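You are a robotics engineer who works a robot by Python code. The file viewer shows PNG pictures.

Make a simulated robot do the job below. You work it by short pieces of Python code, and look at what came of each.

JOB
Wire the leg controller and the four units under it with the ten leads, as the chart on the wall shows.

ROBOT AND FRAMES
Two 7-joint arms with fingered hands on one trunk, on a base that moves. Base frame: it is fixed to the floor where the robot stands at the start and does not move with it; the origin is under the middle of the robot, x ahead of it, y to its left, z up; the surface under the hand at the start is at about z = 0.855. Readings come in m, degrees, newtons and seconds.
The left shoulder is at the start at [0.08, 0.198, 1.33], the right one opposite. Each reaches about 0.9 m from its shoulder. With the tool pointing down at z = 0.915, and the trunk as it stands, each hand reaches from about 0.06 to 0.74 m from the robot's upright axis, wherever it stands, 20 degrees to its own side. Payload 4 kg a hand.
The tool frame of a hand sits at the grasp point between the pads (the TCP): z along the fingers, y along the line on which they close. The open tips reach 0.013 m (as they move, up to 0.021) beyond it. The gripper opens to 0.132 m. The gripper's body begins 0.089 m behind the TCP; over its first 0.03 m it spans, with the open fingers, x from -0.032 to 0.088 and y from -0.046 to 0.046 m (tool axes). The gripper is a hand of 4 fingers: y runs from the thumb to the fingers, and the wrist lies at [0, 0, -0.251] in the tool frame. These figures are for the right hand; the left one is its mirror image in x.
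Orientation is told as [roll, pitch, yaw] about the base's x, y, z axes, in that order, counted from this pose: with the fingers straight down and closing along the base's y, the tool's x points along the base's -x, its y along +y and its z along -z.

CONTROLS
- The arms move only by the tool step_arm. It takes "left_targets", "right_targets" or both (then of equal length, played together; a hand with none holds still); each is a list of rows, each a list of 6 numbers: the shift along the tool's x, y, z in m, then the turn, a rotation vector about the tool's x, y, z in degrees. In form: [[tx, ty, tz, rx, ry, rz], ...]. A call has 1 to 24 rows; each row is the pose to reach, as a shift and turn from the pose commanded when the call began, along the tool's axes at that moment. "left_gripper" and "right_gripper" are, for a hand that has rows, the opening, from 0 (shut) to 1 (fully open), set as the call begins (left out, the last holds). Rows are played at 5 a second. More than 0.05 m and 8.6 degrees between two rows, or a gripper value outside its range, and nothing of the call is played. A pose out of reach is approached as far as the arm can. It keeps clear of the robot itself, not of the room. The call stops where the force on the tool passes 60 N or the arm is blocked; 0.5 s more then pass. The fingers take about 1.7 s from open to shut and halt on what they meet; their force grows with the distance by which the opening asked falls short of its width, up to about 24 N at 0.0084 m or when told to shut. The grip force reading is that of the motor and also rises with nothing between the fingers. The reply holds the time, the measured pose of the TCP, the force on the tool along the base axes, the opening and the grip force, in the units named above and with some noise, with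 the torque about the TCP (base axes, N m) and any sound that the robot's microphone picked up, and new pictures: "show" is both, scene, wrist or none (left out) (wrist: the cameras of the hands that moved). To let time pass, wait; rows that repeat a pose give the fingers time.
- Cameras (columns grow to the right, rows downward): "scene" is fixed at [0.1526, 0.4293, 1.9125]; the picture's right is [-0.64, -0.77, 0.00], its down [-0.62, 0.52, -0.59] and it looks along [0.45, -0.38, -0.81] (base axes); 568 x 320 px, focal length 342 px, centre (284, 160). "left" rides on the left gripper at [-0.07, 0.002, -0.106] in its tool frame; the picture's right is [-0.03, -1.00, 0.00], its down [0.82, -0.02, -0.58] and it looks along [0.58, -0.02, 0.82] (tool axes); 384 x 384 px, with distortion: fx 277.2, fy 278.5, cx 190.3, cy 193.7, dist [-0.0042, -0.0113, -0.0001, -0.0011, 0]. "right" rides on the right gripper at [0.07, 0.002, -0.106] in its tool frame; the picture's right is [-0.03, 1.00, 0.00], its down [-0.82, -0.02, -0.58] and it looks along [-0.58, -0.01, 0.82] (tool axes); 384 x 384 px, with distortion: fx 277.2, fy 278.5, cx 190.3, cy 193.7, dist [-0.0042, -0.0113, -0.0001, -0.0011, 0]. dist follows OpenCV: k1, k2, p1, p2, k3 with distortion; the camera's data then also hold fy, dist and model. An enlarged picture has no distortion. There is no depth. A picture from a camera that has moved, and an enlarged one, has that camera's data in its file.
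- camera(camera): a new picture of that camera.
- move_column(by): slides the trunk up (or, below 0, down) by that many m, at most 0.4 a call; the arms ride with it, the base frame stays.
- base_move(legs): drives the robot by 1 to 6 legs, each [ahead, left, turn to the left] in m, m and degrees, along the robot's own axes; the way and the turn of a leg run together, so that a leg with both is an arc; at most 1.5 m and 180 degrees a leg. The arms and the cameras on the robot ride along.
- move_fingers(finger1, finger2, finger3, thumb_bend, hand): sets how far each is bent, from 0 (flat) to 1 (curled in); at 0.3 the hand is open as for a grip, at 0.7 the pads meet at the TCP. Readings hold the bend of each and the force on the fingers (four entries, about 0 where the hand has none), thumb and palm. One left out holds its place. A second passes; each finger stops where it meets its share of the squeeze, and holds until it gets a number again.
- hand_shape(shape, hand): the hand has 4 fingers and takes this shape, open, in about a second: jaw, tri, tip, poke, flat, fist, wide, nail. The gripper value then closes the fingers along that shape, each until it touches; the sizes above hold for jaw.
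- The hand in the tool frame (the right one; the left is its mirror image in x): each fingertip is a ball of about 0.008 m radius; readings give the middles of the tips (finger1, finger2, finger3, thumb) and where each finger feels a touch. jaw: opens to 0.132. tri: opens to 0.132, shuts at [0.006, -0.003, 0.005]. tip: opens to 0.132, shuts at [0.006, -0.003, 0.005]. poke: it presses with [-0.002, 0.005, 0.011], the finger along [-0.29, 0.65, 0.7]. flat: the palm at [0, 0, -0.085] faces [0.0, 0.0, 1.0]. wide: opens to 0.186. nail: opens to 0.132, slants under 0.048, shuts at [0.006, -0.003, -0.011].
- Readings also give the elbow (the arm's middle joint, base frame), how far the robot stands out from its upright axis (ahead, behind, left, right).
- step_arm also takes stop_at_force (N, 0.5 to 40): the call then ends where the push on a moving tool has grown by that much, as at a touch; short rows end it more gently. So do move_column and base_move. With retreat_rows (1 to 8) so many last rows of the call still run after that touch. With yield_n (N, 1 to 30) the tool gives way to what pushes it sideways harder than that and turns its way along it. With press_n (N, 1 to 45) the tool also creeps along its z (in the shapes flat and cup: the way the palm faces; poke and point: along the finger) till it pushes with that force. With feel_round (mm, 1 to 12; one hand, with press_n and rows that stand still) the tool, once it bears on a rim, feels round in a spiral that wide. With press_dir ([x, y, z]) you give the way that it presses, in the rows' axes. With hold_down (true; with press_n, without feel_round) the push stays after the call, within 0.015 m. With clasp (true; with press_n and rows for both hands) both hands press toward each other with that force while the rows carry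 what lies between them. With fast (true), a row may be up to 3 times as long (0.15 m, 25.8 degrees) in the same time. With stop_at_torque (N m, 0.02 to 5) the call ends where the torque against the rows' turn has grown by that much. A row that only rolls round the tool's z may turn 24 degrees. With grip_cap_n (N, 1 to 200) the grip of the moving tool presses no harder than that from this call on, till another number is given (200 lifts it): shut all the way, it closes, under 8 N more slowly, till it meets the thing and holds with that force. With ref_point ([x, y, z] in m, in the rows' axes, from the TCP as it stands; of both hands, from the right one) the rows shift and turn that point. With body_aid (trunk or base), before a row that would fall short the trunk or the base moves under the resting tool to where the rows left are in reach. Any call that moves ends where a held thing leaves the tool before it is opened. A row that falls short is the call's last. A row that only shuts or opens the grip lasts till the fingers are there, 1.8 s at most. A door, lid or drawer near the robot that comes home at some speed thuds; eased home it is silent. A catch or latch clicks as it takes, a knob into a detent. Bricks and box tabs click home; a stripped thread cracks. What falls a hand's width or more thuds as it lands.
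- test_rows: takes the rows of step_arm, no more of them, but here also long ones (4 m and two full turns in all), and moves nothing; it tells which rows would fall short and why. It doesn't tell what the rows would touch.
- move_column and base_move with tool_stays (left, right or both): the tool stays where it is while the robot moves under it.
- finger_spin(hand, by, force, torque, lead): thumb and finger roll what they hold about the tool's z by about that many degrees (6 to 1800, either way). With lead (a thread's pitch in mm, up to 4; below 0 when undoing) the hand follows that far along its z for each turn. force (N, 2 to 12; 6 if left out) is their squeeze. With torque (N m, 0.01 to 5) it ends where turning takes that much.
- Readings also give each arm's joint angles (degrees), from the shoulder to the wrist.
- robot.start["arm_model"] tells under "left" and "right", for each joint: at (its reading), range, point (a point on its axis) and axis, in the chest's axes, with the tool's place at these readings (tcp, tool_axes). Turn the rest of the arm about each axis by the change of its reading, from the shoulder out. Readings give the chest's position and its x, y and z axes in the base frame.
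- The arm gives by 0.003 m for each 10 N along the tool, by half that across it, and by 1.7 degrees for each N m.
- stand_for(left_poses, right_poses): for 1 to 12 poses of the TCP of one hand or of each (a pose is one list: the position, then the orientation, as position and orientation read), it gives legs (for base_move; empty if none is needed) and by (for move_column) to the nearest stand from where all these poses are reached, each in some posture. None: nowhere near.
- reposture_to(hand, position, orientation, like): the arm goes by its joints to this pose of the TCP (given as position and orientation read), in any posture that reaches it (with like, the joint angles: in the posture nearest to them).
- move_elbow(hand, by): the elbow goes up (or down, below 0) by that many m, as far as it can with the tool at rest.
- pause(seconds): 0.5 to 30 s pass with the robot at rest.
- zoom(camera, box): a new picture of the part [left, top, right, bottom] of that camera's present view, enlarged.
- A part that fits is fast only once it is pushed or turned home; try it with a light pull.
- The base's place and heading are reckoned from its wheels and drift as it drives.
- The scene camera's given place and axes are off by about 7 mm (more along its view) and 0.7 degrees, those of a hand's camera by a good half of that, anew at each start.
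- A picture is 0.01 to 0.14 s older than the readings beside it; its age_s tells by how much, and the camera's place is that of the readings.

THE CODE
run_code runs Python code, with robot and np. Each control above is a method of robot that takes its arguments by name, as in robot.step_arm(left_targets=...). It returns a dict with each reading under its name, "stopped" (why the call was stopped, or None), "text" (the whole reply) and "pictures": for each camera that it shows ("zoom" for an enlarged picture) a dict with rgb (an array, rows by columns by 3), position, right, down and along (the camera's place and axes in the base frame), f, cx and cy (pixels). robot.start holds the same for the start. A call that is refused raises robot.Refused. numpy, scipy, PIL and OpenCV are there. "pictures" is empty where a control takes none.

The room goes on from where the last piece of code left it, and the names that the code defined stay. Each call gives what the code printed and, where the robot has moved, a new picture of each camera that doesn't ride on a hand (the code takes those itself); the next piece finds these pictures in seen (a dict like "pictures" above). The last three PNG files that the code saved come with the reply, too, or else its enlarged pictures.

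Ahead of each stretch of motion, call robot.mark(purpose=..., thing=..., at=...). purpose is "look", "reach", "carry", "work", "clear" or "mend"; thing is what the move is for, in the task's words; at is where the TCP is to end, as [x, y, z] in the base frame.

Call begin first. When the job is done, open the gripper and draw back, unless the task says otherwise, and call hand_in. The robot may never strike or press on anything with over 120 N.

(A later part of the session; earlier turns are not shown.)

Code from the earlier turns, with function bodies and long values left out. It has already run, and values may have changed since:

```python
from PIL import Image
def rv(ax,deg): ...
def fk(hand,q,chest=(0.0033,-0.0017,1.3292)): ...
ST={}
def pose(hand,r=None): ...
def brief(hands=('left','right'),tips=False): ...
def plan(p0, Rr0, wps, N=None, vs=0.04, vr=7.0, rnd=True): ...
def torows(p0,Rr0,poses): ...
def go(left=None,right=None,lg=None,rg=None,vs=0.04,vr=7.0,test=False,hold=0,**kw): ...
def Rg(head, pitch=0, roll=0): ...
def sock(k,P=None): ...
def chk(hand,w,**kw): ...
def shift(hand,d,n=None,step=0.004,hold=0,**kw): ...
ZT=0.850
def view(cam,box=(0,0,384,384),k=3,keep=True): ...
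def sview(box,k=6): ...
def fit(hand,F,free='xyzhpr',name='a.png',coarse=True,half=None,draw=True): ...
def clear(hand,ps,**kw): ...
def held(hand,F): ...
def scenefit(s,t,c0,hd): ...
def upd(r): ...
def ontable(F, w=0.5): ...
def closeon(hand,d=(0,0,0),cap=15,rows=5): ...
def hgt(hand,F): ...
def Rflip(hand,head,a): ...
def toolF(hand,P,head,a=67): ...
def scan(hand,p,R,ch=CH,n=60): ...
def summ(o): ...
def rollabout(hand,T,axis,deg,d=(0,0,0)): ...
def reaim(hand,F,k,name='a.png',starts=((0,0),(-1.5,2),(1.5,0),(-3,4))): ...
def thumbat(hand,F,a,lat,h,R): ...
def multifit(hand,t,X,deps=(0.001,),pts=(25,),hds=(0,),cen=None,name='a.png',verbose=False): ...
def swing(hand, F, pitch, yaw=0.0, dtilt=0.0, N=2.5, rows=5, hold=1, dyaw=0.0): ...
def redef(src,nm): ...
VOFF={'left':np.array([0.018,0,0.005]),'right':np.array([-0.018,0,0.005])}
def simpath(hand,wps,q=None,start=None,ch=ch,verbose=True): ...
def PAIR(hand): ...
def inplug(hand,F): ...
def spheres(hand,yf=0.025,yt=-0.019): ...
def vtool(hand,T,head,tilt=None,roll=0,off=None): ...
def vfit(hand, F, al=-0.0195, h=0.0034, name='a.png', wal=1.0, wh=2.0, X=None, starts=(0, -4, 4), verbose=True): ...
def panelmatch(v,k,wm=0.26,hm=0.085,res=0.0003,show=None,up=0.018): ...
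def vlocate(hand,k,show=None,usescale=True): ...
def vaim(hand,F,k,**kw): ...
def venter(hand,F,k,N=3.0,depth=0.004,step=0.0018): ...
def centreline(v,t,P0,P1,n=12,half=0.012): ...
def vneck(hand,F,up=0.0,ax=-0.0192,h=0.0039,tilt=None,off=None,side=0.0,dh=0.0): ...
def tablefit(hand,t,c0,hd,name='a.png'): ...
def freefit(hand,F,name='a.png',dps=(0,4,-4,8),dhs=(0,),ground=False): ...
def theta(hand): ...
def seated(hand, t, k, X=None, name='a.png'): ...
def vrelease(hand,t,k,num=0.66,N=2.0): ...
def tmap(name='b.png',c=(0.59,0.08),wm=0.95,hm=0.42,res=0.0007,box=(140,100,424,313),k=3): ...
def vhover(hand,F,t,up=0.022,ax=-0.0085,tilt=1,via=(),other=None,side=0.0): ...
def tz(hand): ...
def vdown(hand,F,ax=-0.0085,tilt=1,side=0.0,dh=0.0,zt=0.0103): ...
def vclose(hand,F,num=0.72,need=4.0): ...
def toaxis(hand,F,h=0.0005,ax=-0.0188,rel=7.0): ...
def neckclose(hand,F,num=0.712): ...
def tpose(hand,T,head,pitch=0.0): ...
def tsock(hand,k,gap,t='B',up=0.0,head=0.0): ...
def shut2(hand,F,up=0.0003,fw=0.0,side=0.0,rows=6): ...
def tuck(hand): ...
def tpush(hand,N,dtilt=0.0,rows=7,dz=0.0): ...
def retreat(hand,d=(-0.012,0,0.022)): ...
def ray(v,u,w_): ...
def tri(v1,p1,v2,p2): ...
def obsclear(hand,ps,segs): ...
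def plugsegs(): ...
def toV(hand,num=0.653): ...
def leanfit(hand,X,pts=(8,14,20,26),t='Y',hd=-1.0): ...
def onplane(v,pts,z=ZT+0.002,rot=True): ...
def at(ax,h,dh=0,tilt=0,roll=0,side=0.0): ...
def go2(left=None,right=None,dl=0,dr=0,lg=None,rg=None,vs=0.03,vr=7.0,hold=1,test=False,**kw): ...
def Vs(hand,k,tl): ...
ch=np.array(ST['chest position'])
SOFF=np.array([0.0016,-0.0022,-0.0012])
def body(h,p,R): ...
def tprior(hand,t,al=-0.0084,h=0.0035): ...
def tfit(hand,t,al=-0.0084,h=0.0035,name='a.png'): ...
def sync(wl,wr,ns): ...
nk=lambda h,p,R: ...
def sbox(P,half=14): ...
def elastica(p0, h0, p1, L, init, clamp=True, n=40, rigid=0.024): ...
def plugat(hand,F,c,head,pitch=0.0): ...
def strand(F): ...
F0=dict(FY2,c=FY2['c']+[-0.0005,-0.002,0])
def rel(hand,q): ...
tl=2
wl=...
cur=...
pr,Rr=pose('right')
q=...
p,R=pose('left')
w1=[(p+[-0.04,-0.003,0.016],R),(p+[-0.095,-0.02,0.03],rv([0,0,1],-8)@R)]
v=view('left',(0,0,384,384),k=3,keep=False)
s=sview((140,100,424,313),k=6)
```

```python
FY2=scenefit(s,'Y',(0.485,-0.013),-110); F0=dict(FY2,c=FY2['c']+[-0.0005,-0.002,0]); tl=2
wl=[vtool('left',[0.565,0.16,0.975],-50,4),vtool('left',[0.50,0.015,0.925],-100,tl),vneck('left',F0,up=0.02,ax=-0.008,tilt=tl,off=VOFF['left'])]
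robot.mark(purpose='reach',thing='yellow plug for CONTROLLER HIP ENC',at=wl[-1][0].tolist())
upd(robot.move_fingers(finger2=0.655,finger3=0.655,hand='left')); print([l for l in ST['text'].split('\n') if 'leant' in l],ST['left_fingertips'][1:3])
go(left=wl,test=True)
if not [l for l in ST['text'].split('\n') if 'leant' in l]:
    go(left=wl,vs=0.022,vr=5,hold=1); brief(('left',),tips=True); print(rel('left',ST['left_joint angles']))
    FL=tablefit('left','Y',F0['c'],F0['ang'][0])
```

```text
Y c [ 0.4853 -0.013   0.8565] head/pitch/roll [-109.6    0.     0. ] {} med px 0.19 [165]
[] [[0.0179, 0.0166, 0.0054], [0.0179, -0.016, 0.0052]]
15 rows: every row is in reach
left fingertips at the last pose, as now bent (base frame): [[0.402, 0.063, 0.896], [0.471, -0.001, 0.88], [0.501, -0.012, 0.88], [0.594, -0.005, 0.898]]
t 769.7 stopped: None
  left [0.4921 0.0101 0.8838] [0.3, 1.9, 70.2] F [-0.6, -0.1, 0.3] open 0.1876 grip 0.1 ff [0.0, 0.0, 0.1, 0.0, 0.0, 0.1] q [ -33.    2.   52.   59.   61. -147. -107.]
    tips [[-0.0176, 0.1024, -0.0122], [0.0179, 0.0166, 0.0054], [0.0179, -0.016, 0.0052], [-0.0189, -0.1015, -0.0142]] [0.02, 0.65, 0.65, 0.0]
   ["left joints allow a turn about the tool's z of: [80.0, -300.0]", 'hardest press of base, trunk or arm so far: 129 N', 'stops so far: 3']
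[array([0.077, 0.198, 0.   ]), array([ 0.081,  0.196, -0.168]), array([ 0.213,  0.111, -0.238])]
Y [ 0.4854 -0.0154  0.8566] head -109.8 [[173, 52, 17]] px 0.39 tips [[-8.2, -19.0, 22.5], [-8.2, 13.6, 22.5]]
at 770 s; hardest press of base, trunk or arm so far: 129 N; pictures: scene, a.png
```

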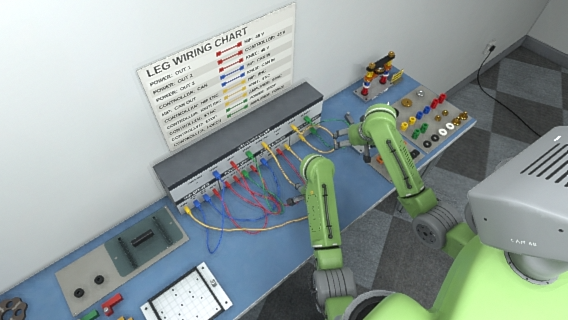

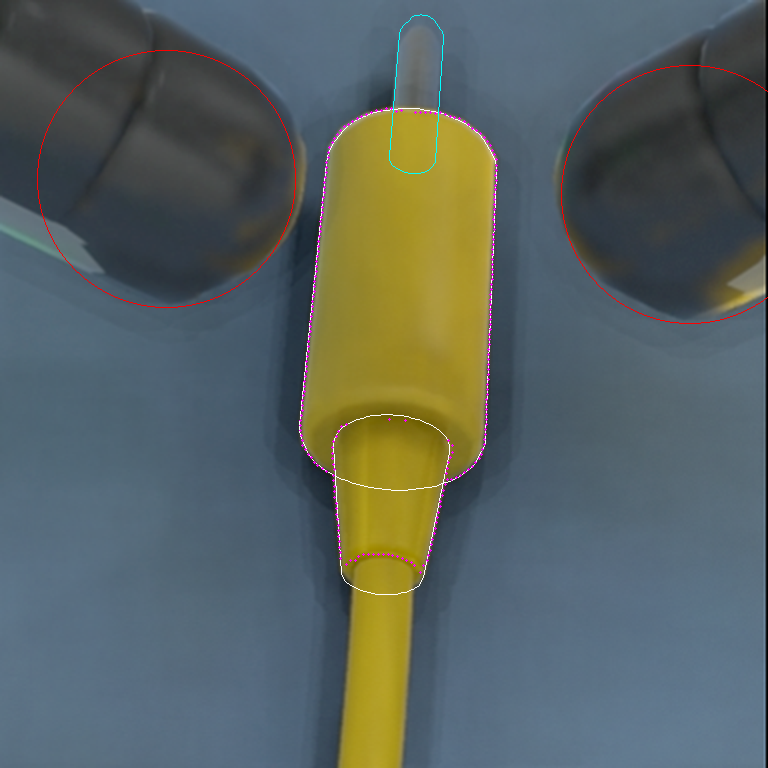

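```python
FL=vdown('left',FL,ax=-0.007,tilt=2,zt=0.0090)
print([l for l in ST['text'].split('\n') if 'leant' in l])
v=view('left',(0,0,384,384),k=3,keep=False); Image.fromarray(v['rgb']).rotate(180).save('b.png')
s=sview((140,100,424,313),k=6); tmap('c.png',k=6,res=0.0005,wm=0.6,hm=0.44,c=(0.59,0.14))
```

```text
tips over table [9.  9.2] F [0.2, -0.2, 0.4] touch None
  tips over table [8.5 8.7] F [-0.9, 0.2, -0.6] touch None
  tips over table [8.7 9. ] F [-0.4, 0.9, 2.1] touch [None, [0.0142, 0.0154, 0.0148], None, None]
Y [ 0.4858 -0.0155  0.8564] head -109.8 [[173, 48, 17]] px 0.31 tips [[-7.7, -16.5, 2.3], [-7.7, 16.1, 2.6]]
[]
at 772 s; hardest press of base, trunk or arm so far: 129 N; pictures: scene, a.png, b.png, c.png
```

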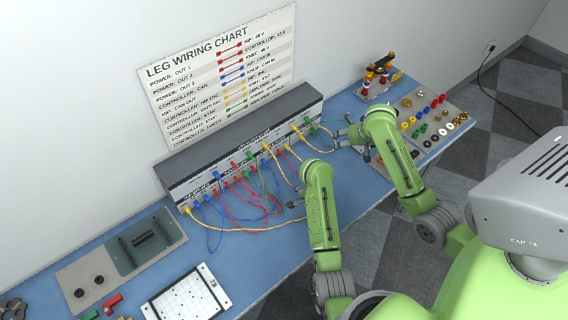

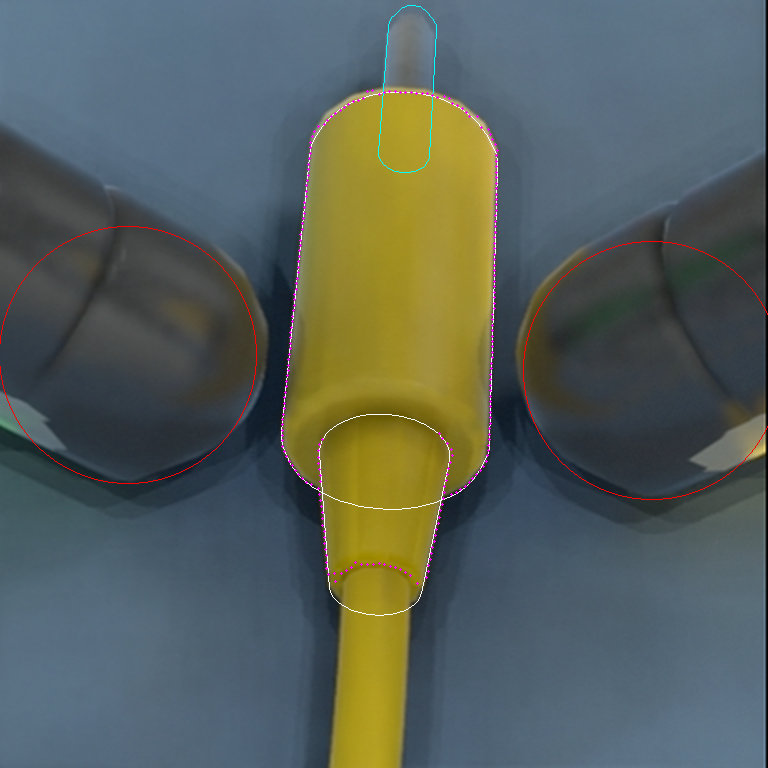

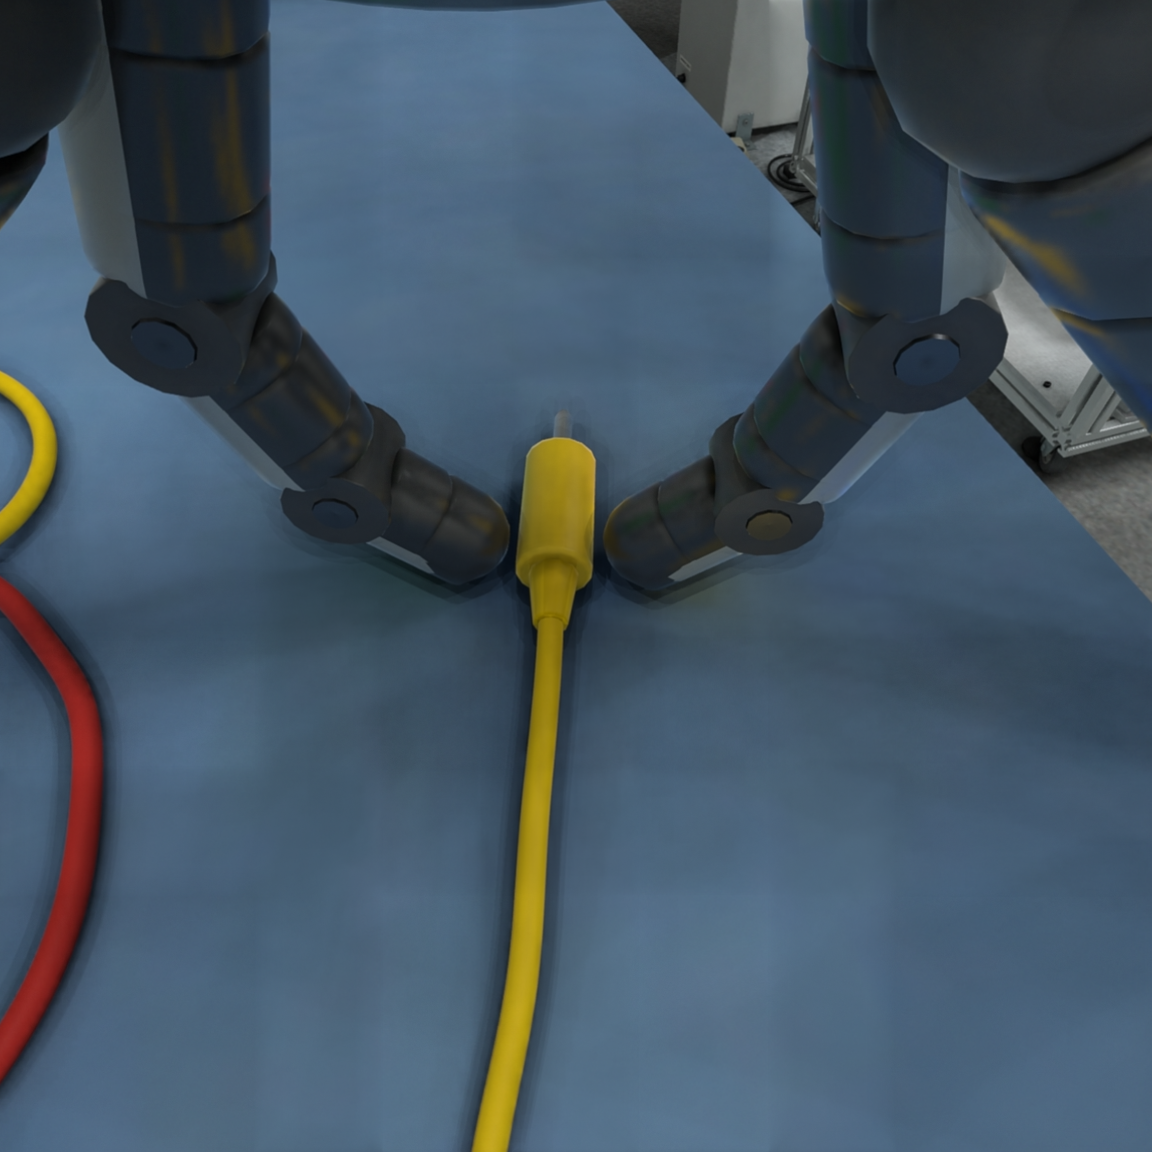

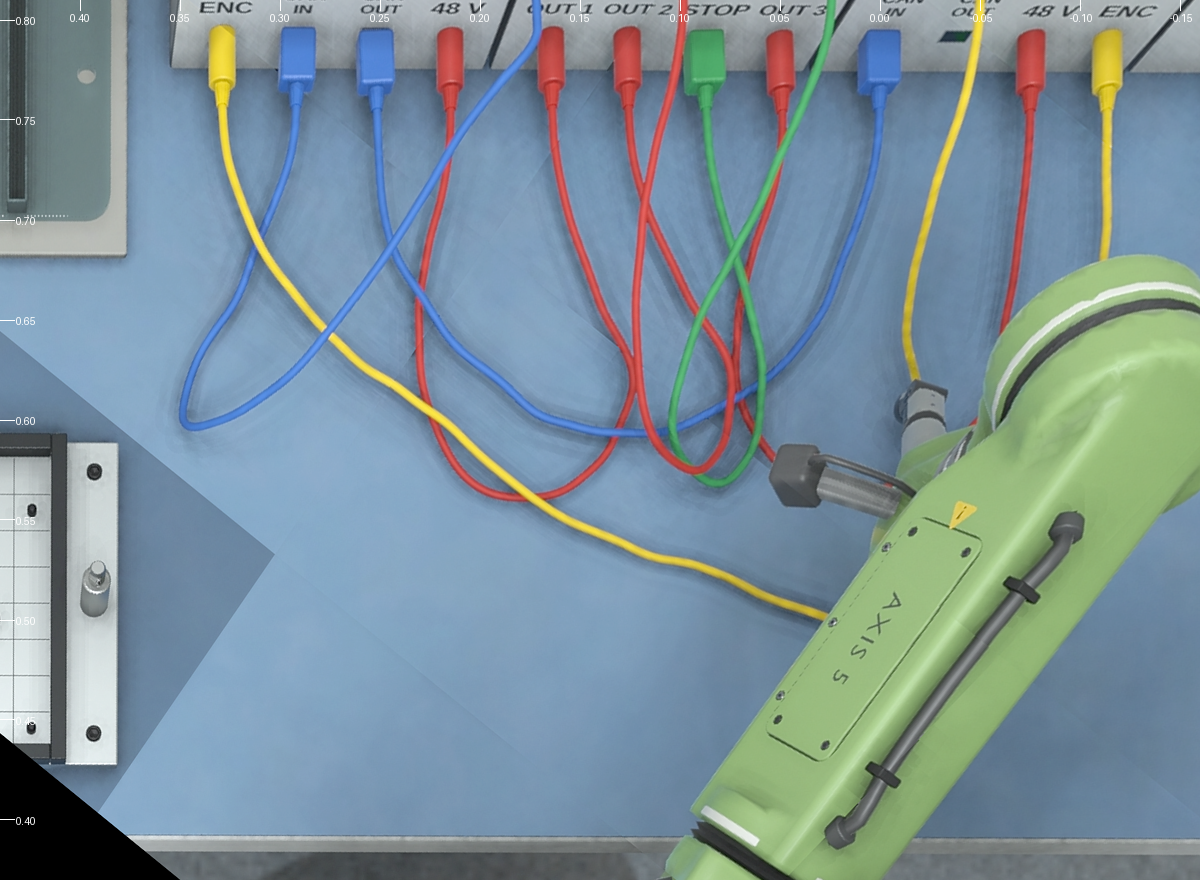

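```python
FL=vclose('left',FL,num=0.716)
c0=held('left',FL)['c']
w=[plugat('left',FL,c0+[-0.003,0.001,0.010],-108,None),plugat('left',FL,[0.455,0.03,0.874],-98,None),plugat('left',FL,[0.450,0.11,0.874],-75,None),plugat('left',FL,[0.485,0.185,0.874],-50,None),plugat('left',FL,[0.535,0.213,0.873],-30,None)]
q=np.array(ST['left_joint angles']); cur=pose('left')
for i,x in enumerate(w):
    q=simpath('left',[(str(i),x)],q=q,start=cur,ch=ch); cur=x; print('       rel',rel('left',q)[1:],'wide',(x[0]+np.array(ST['left_fingertips'])@x[1].T).round(3)[[0,3]].tolist())
chk('left',w); r=go(left=w,test=True)
```

```text
contact angles (down, ahead) [(46, -22), (17, -12)] dist 23.2 ff [13.2, 7.1] [[0.0178, 0.0151, 0.0072], [0.0191, -0.008, 0.0053]] F [2.7, 0.2, 5.7]
Y c [ 0.4829 -0.0157  0.8559] hpr [-109.5    3.5    0. ] {} {} med px 0.27 [[121, 59, 3]]
  pinch in plug mm [-44.3   3.5   7. ] plug-in-hand hpr [ 0.3 51.3 -0.5] tips [[-8.6, -11.8, 3.9], [-7.2, 11.3, 5.9]]
h 4.92 along -7.9 dist 23.2
  0          [ -33.    2.   51.   59.   60. -145. -107.] err 0.0 maxstep 4 elbow [0.24 0.18 1.05]
       rel [array([ 0.082,  0.195, -0.168]), array([ 0.213,  0.111, -0.24 ])] wide [[0.4, 0.059, 0.887], [0.594, -0.003, 0.89]]
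  1          [ -30.  -13.   63.   65.   64. -150.  -96.] err 0.0 maxstep 5 elbow [0.21 0.21 1.04]
       rel [array([ 0.045,  0.217, -0.164]), array([ 0.177,  0.142, -0.244])] wide [[0.363, 0.089, 0.895], [0.565, 0.061, 0.898]]
  2          [ -20.  -28.   71.   72.   64. -150.  -83.] err 0.0 maxstep 3 elbow [0.17 0.25 1.04]
       rel [array([ 0.004,  0.225, -0.149]), array([ 0.137,  0.177, -0.247])] wide [[0.343, 0.128, 0.895], [0.539, 0.182, 0.898]]
  3          [  -8.  -28.   72.   70.   61. -147.  -72.] err 0.0 maxstep 2 elbow [0.17 0.26 1.04]
       rel [array([-0.   ,  0.21 , -0.149]), array([ 0.142,  0.189, -0.243])] wide [[0.38, 0.156, 0.895], [0.536, 0.288, 0.898]]
  4          [  -5.  -18.   70.   60.   57. -143.  -59.] err 0.0 maxstep 3 elbow [0.21 0.26 1.05]
       rel [array([ 0.024,  0.203, -0.159]), array([ 0.178,  0.19 , -0.234])] wide [[0.446, 0.15, 0.894], [0.548, 0.327, 0.897]]
left clearance mm {'table': (6.0, 'f2_0')}
12 rows: every row is in reach
left fingertips at the last pose, as now bent (base frame): [[0.446, 0.15, 0.891], [0.521, 0.207, 0.874], [0.533, 0.227, 0.876], [0.547, 0.326, 0.895]]
at 773 s; hardest press of base, trunk or arm so far: 129 N; pictures: scene, a.png
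```

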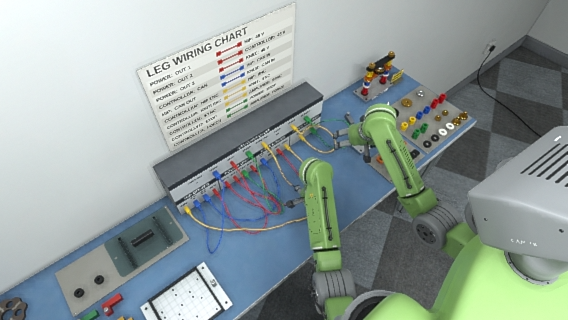

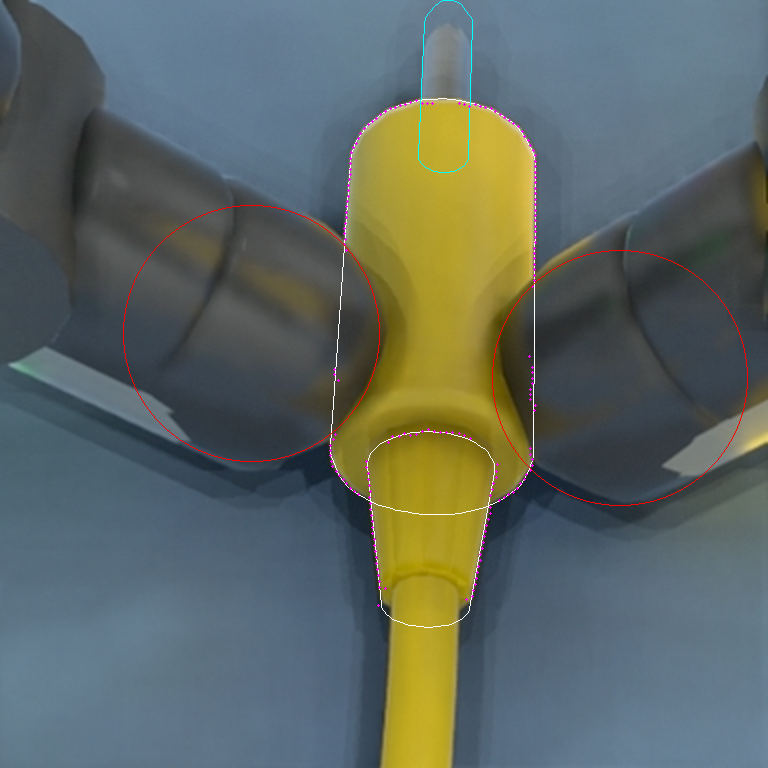

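```python
w=[plugat('left',FL,c0+[-0.002,0.001,0.009],-108,None),plugat('left',FL,[0.466,0.03,0.873],-99,None),plugat('left',FL,[0.466,0.11,0.873],-76,None)]
robot.mark(purpose='carry',thing='yellow plug onto a cable, to take it by the neck',at=[0.54,0.21,0.87])
go(left=w,vs=0.014,vr=5); brief(('left',),tips=True); print(rel('left',ST['left_joint angles'])[1:],theta('left'))
FL=fit('left',held('left',FL),free='xyzhp',coarse=True); print(hgt('left',FL))
s=sview((140,100,424,313),k=6); tmap('c.png',k=6,res=0.0005,wm=0.6,hm=0.44,c=(0.59,0.14))
```

```text
STOPPED stopped in row 7 (left hand): the held thing left the tool; the commanded pose is now the measured one
t 775.0 stopped: stopped in row 7 (left hand): the held thing left the tool; the commanded pose is now the measured one
  left [0.4707 0.0652 0.8816] [-0.2, 2.2, 83.7] F [-0.5, 0.8, -0.4] open 0.1876 grip 0.0 ff [0.1, 0.0, 0.1, 0.0, 0.0, 0.1] q [ -28.  -13.   61.   65.   62. -148.  -97.]
    tips [[-0.0176, 0.1024, -0.0122], [0.018, 0.0086, 0.0069], [0.0183, -0.0045, 0.0039], [-0.0189, -0.1015, -0.0142]] [0.02, 0.69, 0.72, 0.0]
   ["left joints allow a turn about the tool's z of: [80.0, -280.0]", 'hardest press of base, trunk or arm so far: 129 N', 'stops so far: 3', 'stopped in row 7 (left hand): the held thing left the tool; the commanded pose is now the measured one']
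[array([ 0.045,  0.215, -0.164]), array([ 0.177,  0.145, -0.247])] contact angles (down, ahead) [] dist 13.4 ff [0.0, 0.1]
Y c [0.4662 0.0284 0.8582] hpr [-102.    -2.7   -0.1] {} {} med px 0.32 [[68, 41, 16]]
  pinch in plug mm [-55.4  -5.   15.1] plug-in-hand hpr [-8.  44.8  5.6] tips [[-18.7, -10.0, 16.3], [-19.9, 3.1, 19.3]]
h 18.09 along -19.3 dist 13.4
at 775 s; hardest press of base, trunk or arm so far: 129 N; pictures: scene, a.png, c.png
```

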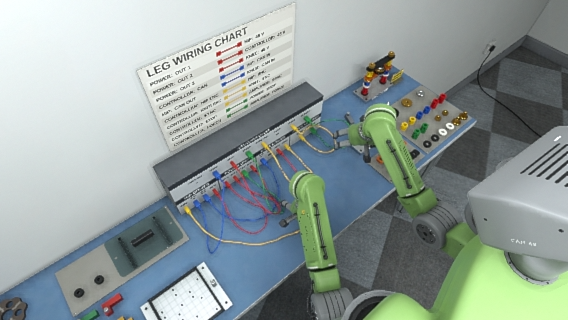

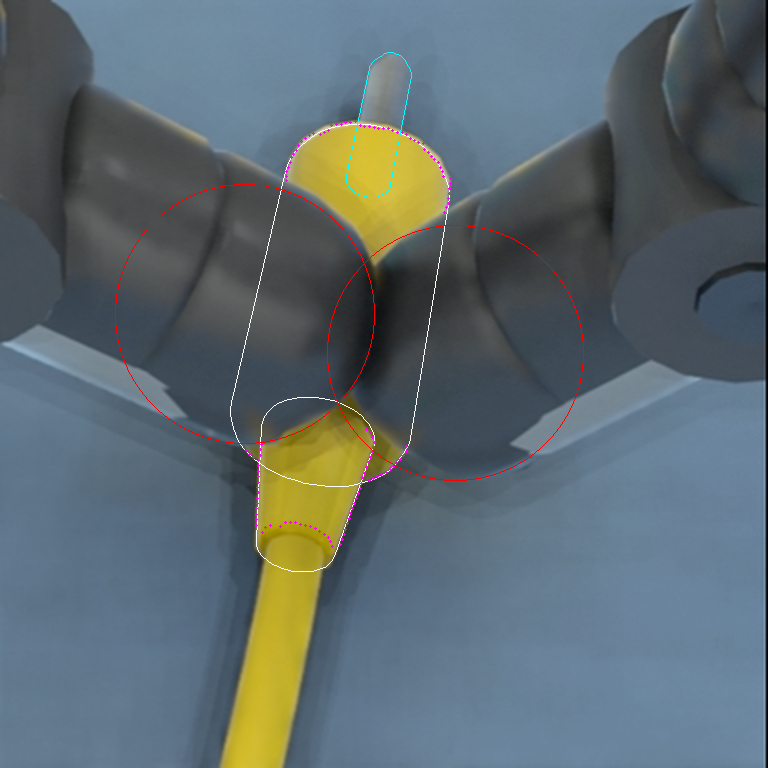

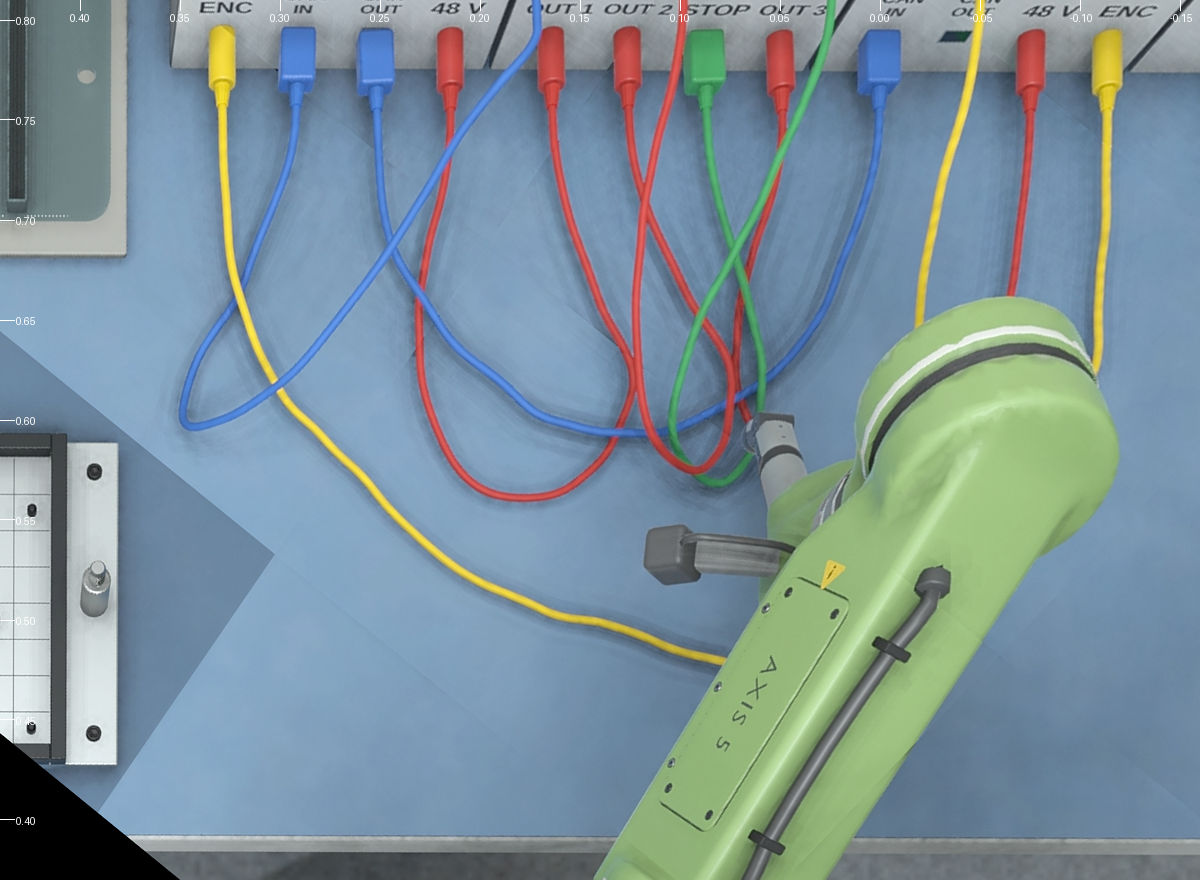

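```python
robot.mark(purpose='mend',thing='yellow plug that slipped out',at=[0.466,0.053,0.864])
upd(robot.move_fingers(finger2=0.655,finger3=0.655,hand='left')); print(ST['left_fingertips'][1:3])
FL=tablefit('left','Y',np.array([0.466,0.0275,0.856]),-102)
```

```text
[[0.0183, 0.0165, 0.0067], [0.0184, -0.0158, 0.005]]
Y [0.4666 0.0264 0.8586] head -102.5 [[174, 58, 9]] px 0.28 tips [[-18.7, -18.9, 18.4], [-22.1, 13.3, 20.2]]
at 776 s; hardest press of base, trunk or arm so far: 129 N; pictures: scene, a.png
```

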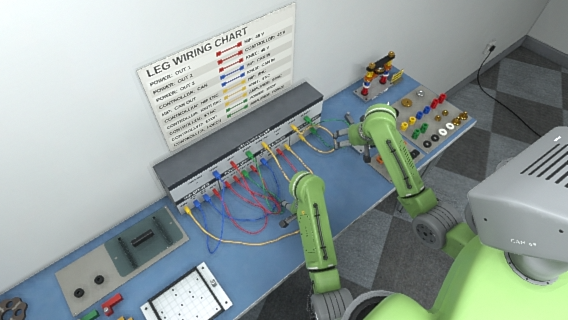

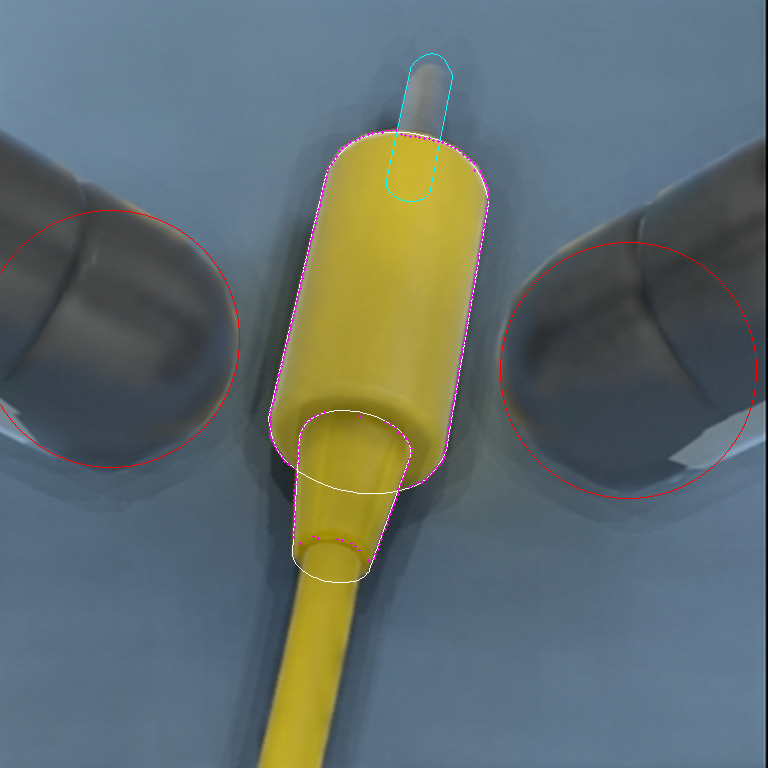

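```python
def vdown2(hand,F,zt,roll=0,ax=-0.007,tilt=2):
    C=F['v']['position']; d=F['c']-C; c=0.3*F['c']+0.7*(C+d*((0.8564-C[2])/d[2])); hd=F['ang'][0]; off=np.array(ST[hand+'_fingertips'])[[1,2]].mean(0)
    T=np.r_[c[:2],ZT+zt]+Rg(hd)@[ax,0,0]; w=[vtool(hand,T+[0,0,u],hd,tilt,roll=roll,off=off) for u in (0.011,0.004,0)]
    p0,R0_=pose(hand); ps=plan(p0,R0_,w,vs=0.006); upd(robot.step_arm(**{hand+'_targets':torows(p0,R0_,ps+[ps[-1]])}))
    print('  tips over table',tz(hand),'F',ST[hand+'_contact_force'],'touch',ST.get(hand+'_touch'))
    return tablefit(hand,F['t'],c,hd)
FL=vdown2('left',FL,0.0094,roll=-2)
```

```text
tips over table [8.3 9. ] F [0.0, 0.4, 1.9] touch [None, [0.0139, 0.0153, 0.015], [0.0149, -0.0146, 0.014], None]
Y [0.466  0.0258 0.8559] head -102.3 [[154, 26, 21]] px 0.21 tips [[-7.0, -15.1, 2.4], [-6.9, 17.2, 3.1]]
at 777 s; hardest press of base, trunk or arm so far: 129 N; pictures: scene, a.png
```

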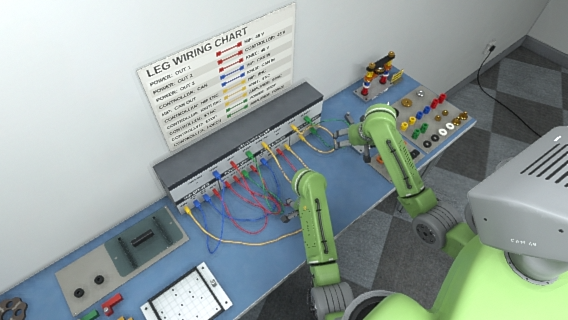

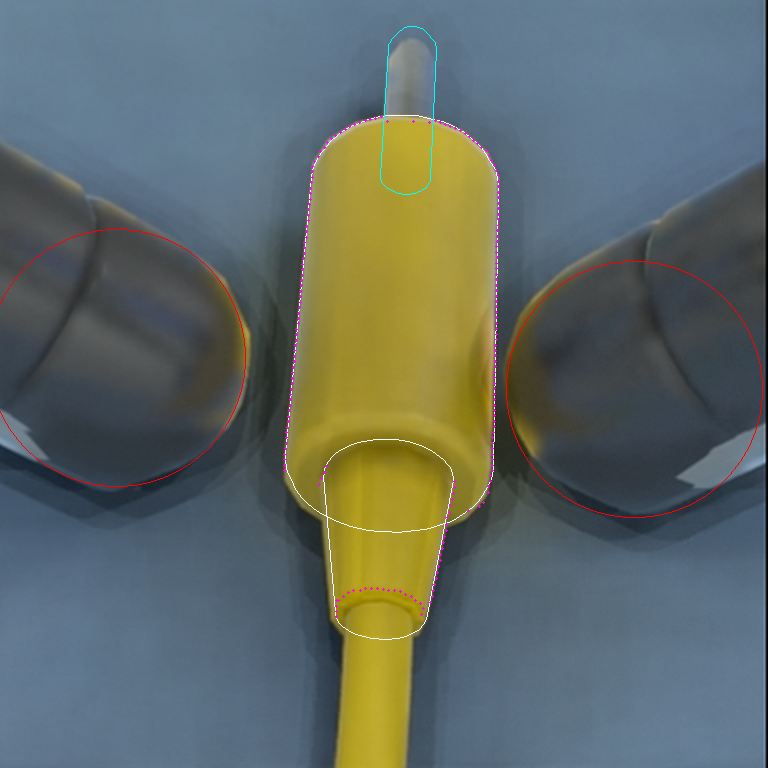

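```python
shift('left',[0,0,0.0008],n=1,hold=1); print(tz('left'),ST['left_contact_force'],ST.get('left_touch'))
FL=vclose('left',FL,num=0.716); print(tz('left'))
```

```text
[11.8  9.3] [-0.8, -0.8, 3.0] [None, None, [0.0135, -0.0144, 0.0159], None]
contact angles (down, ahead) [(19, 5), (42, -32)] dist 22.8 ff [6.4, 11.6] [[0.018, 0.0071, 0.005], [0.0179, -0.0156, 0.0071]] F [-1.5, 1.3, 4.6]
Y c [0.4715 0.0279 0.8578] hpr [-102.9   -2.4    0. ] {} {} med px 0.38 [[118, 43, 18]]
  pinch in plug mm [-41.3  -3.1  -0.1] plug-in-hand hpr [-0.7 45.7  2.2] tips [[-5.3, -9.8, 2.8], [-5.4, 12.8, 0.0]]
h 1.61 along -5.4 dist 22.8
[10.8  8. ]
at 780 s; hardest press of base, trunk or arm so far: 129 N; pictures: scene, a.png
```

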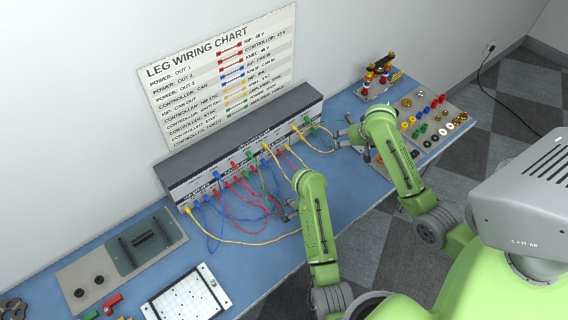

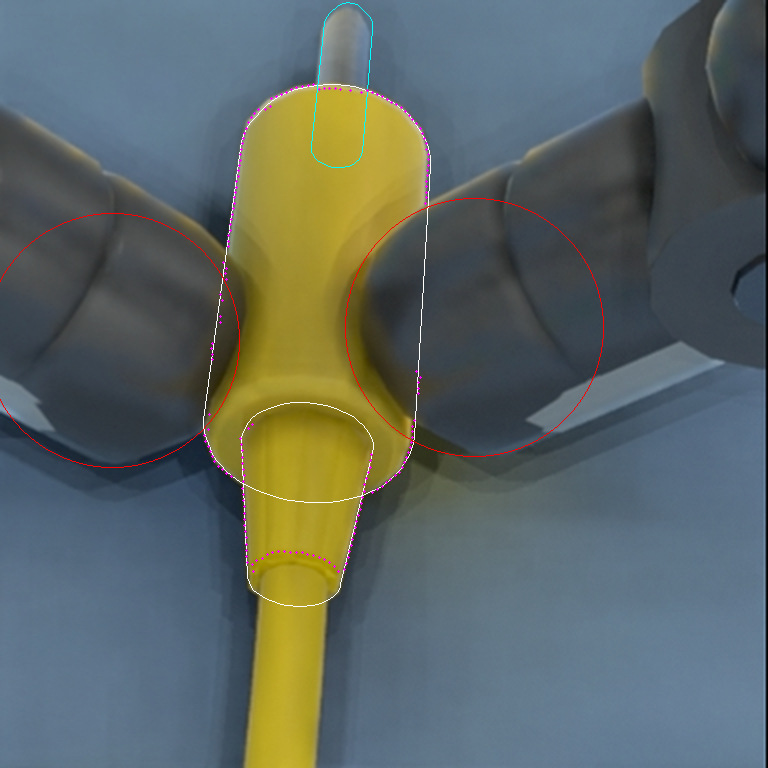

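```python
robot.mark(purpose='carry',thing='yellow plug onto a cable, to take it by the neck',at=[0.54,0.21,0.87])
shift('left',[0,0,0.004],n=2,hold=1); print(tz('left'),ST['left_contact_force'],theta('left'),ST['left_fingertips'][1:3],ST['left_orientation'])
FL=fit('left',held('left',FL),free='xyzhp',coarse=True); print(hgt('left',FL))
```

```text
[12.6 13.1] [0.0, -0.4, 1.4] contact angles (down, ahead) [(25, 3), (32, -2)] dist 22.4 ff [1.4, 2.0] [[0.0182, 0.0102, 0.0066], [0.0182, -0.0122, 0.0054]] [1.8, 1.8, 77.6]
Y c [0.4701 0.0273 0.8584] hpr [-102.8   -2.2   -0.1] {} {} med px 0.49 [[119, 43, 17]]
  pinch in plug mm [-41.5  -1.1   2.8] plug-in-hand hpr [-0.4 46.   2. ] tips [[-5.2, -11.0, 4.0], [-5.4, 11.4, 4.5]]
h 4.27 along -5.3 dist 22.4
at 781 s; hardest press of base, trunk or arm so far: 129 N; pictures: scene, a.png
```

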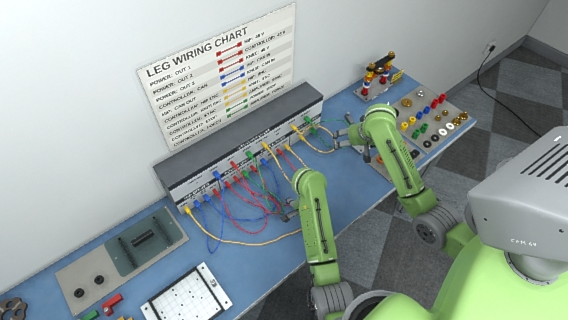

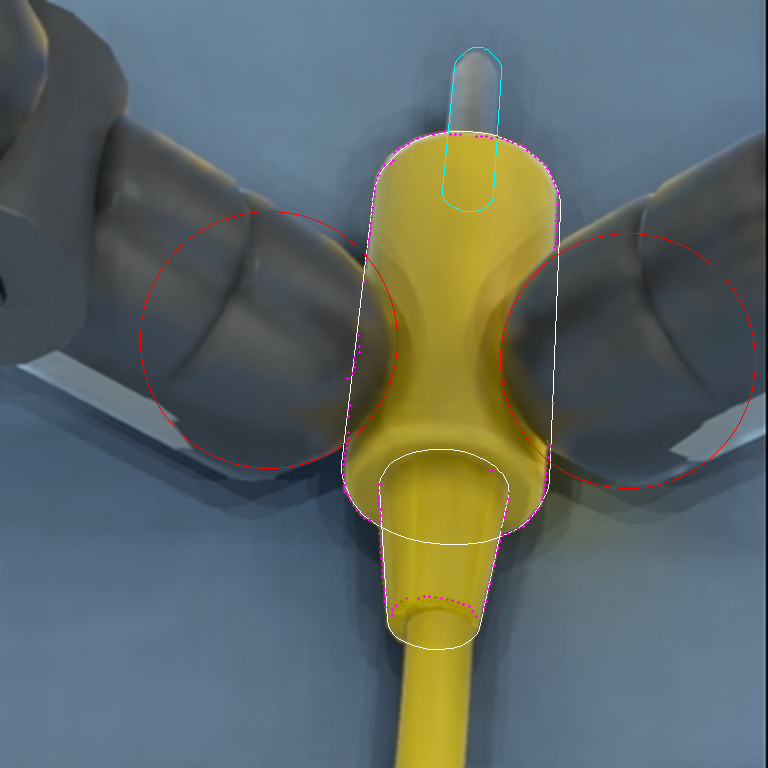

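```python
robot.mark(purpose='mend',thing='yellow plug, new grip',at=[0.472,0.05,0.864])
upd(robot.move_fingers(finger2=0.66,finger3=0.66,hand='left')); print(ST['left_fingertips'][1:3],tz('left'))
FL=tablefit('left','Y',np.array([0.470,0.027,0.856]),-102.8,name=None)
F=FL; C=F['v']['position']; d=F['c']-C; c=0.3*F['c']+0.7*(C+d*((0.8564-C[2])/d[2])); hd=F['ang'][0]; tp=np.array(ST['left_fingertips'])[[1,2]]; off=tp.mean(0)
ro=-np.degrees((tp[0,2]-tp[1,2])/(tp[0,1]-tp[1,1])); print('roll',ro)
w=[vtool('left',np.r_[c[:2],ZT+0.0106]+Rg(hd)@[-0.007,0,0],hd,2,roll=ro,off=off)]
upd(robot.step_arm(left_targets=torows(*pose('left'),plan(*pose('left'),w,N=2)+w))); print(tz('left'),ST['left_contact_force'],ST.get('left_touch'))
FL=tablefit('left','Y',c,hd)
```

```text
[[0.0182, 0.0137, 0.0065], [0.0178, -0.0122, 0.0066]] [12.3 11.4]
Y [0.4678 0.027  0.8573] head -103.1 [[142, 51, 14]] px 0.51 tips [[-5.7, -12.5, 5.0], [-6.4, 13.4, 4.0]]
roll 0.22121922591923734
[12.5 11.8] [0.4, 0.9, -0.5] None
Y [0.4669 0.0278 0.8565] head -103.1 [[174, 49, 16]] px 0.34 tips [[-6.3, -14.2, 6.0], [-5.6, 15.6, 5.3]]
at 783 s; hardest press of base, trunk or arm so far: 129 N; pictures: scene, a.png
```

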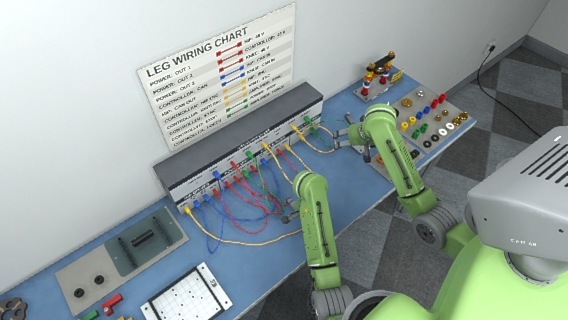

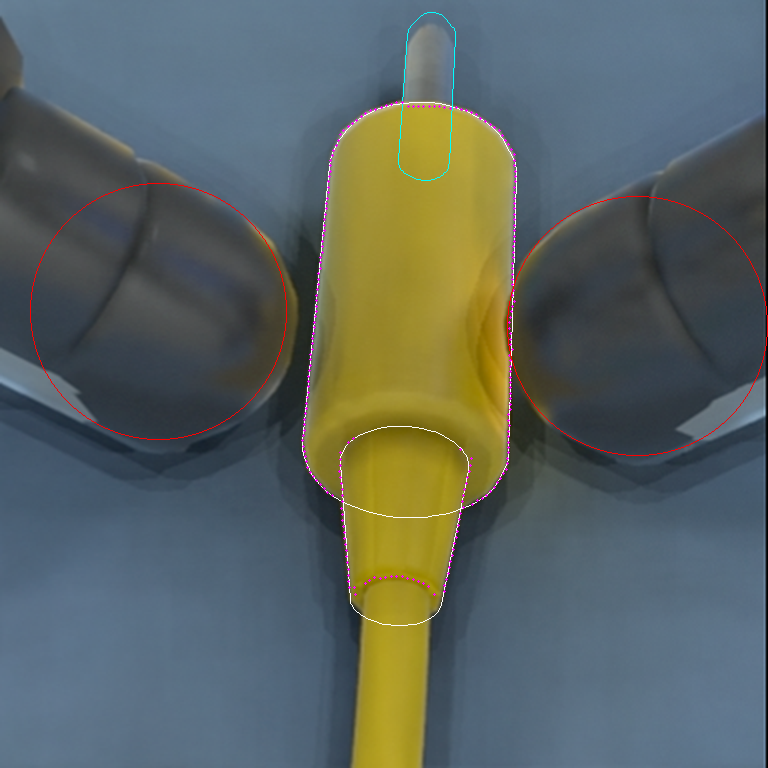

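```python
shift('left',[0,0,-0.0021],n=1,hold=1); print(tz('left'),ST['left_contact_force'],ST.get('left_touch'),ST['left_fingertips'][1:3])
FL=tablefit('left','Y',FL['c'],FL['ang'][0])
```

```text
[11.1 10.4] [0.1, 0.2, 0.7] None [[0.018, 0.0151, 0.0043], [0.0188, -0.0147, 0.0051]]
Y [0.4666 0.0271 0.857 ] head -103.0 [[168, 44, 13]] px 0.36 tips [[-6.5, -14.3, 4.1], [-5.8, 15.5, 3.4]]
at 783 s; hardest press of base, trunk or arm so far: 129 N; pictures: scene, a.png
```

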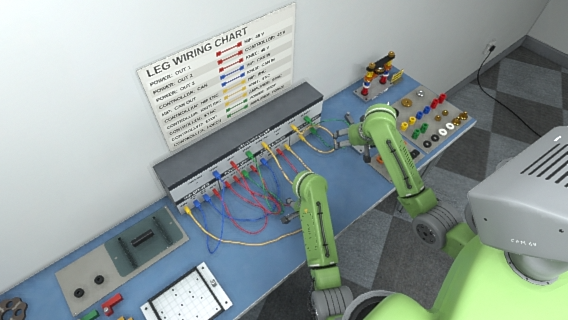

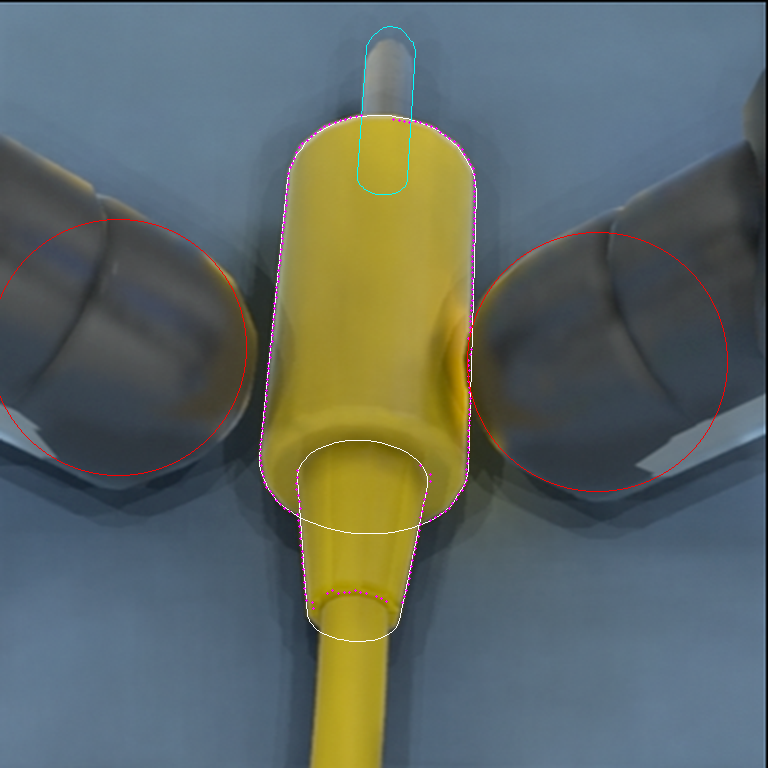

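```python
FL=vclose('left',FL,num=0.716); print(tz('left'))
```

```text
contact angles (down, ahead) [(29, -4), (8, -3)] dist 22.6 ff [5.9, 5.6] [[0.0185, 0.0117, 0.0056], [0.0178, -0.0109, 0.0067]] F [-0.2, 0.8, 2.3]
Y c [0.4672 0.0269 0.8566] hpr [-103.1    0.9    0. ] {} {} med px 0.37 [[120, 52, 17]]
  pinch in plug mm [-42.7   0.4   4.4] plug-in-hand hpr [-0.3 48.6  0.1] tips [[-6.2, -11.1, 4.7], [-6.9, 11.5, 3.7]]
h 4.19 along -6.5 dist 22.6
[11.2 10.2]
at 784 s; hardest press of base, trunk or arm so far: 129 N; pictures: scene, a.png
```

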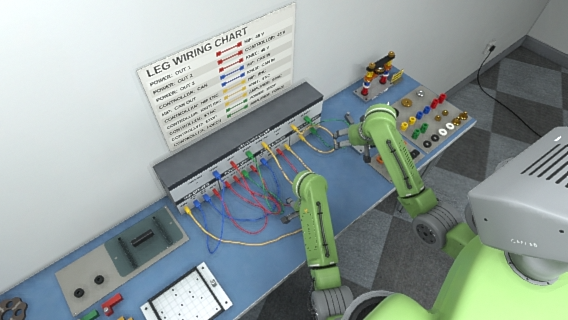

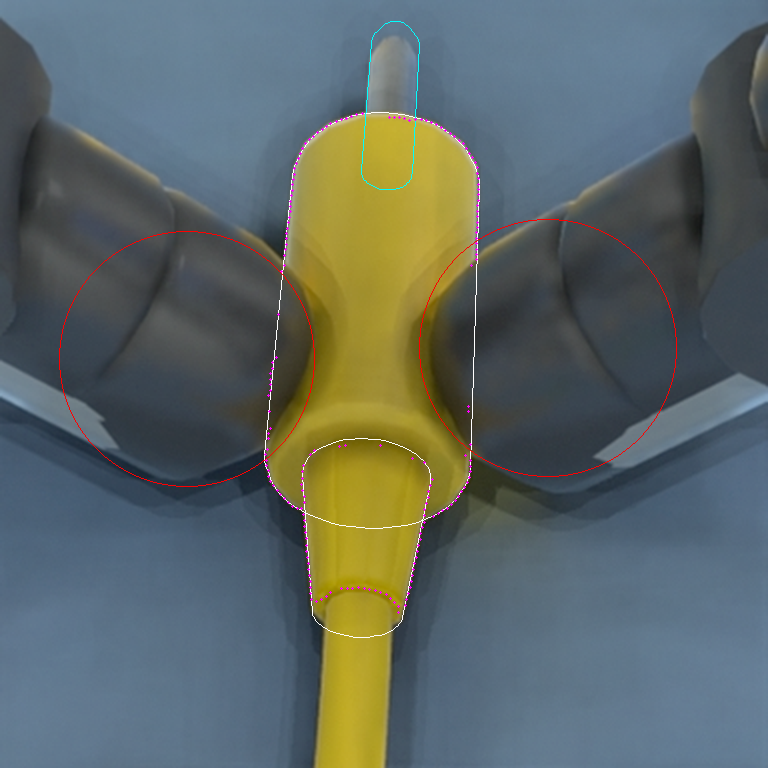

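```python
shift('left',[0,0,-0.0018],n=2,hold=1); print(tz('left'),ST['left_contact_force'],theta('left'),ST['left_fingertips'][1:3])
FL=fit('left',FL,free='xyzhp',coarse=True); print(hgt('left',FL))
```

```text
[10.7  9.7] [-0.6, 1.0, 5.3] contact angles (down, ahead) [(25, -8), (12, 1)] dist 22.6 ff [7.4, 6.3] [[0.0185, 0.0117, 0.0056], [0.0178, -0.0109, 0.0067]]
Y c [0.4671 0.0257 0.8552] hpr [-103.3    4.     0. ] {} {} med px 0.29 [[123, 61, 2]]
  pinch in plug mm [-43.3   0.3   7.7] plug-in-hand hpr [-0.7 51.6  0.2] tips [[-6.8, -11.1, 6.0], [-7.7, 11.5, 5.1]]
h 5.54 along -7.2 dist 22.6
at 785 s; hardest press of base, trunk or arm so far: 129 N; pictures: scene, a.png
```

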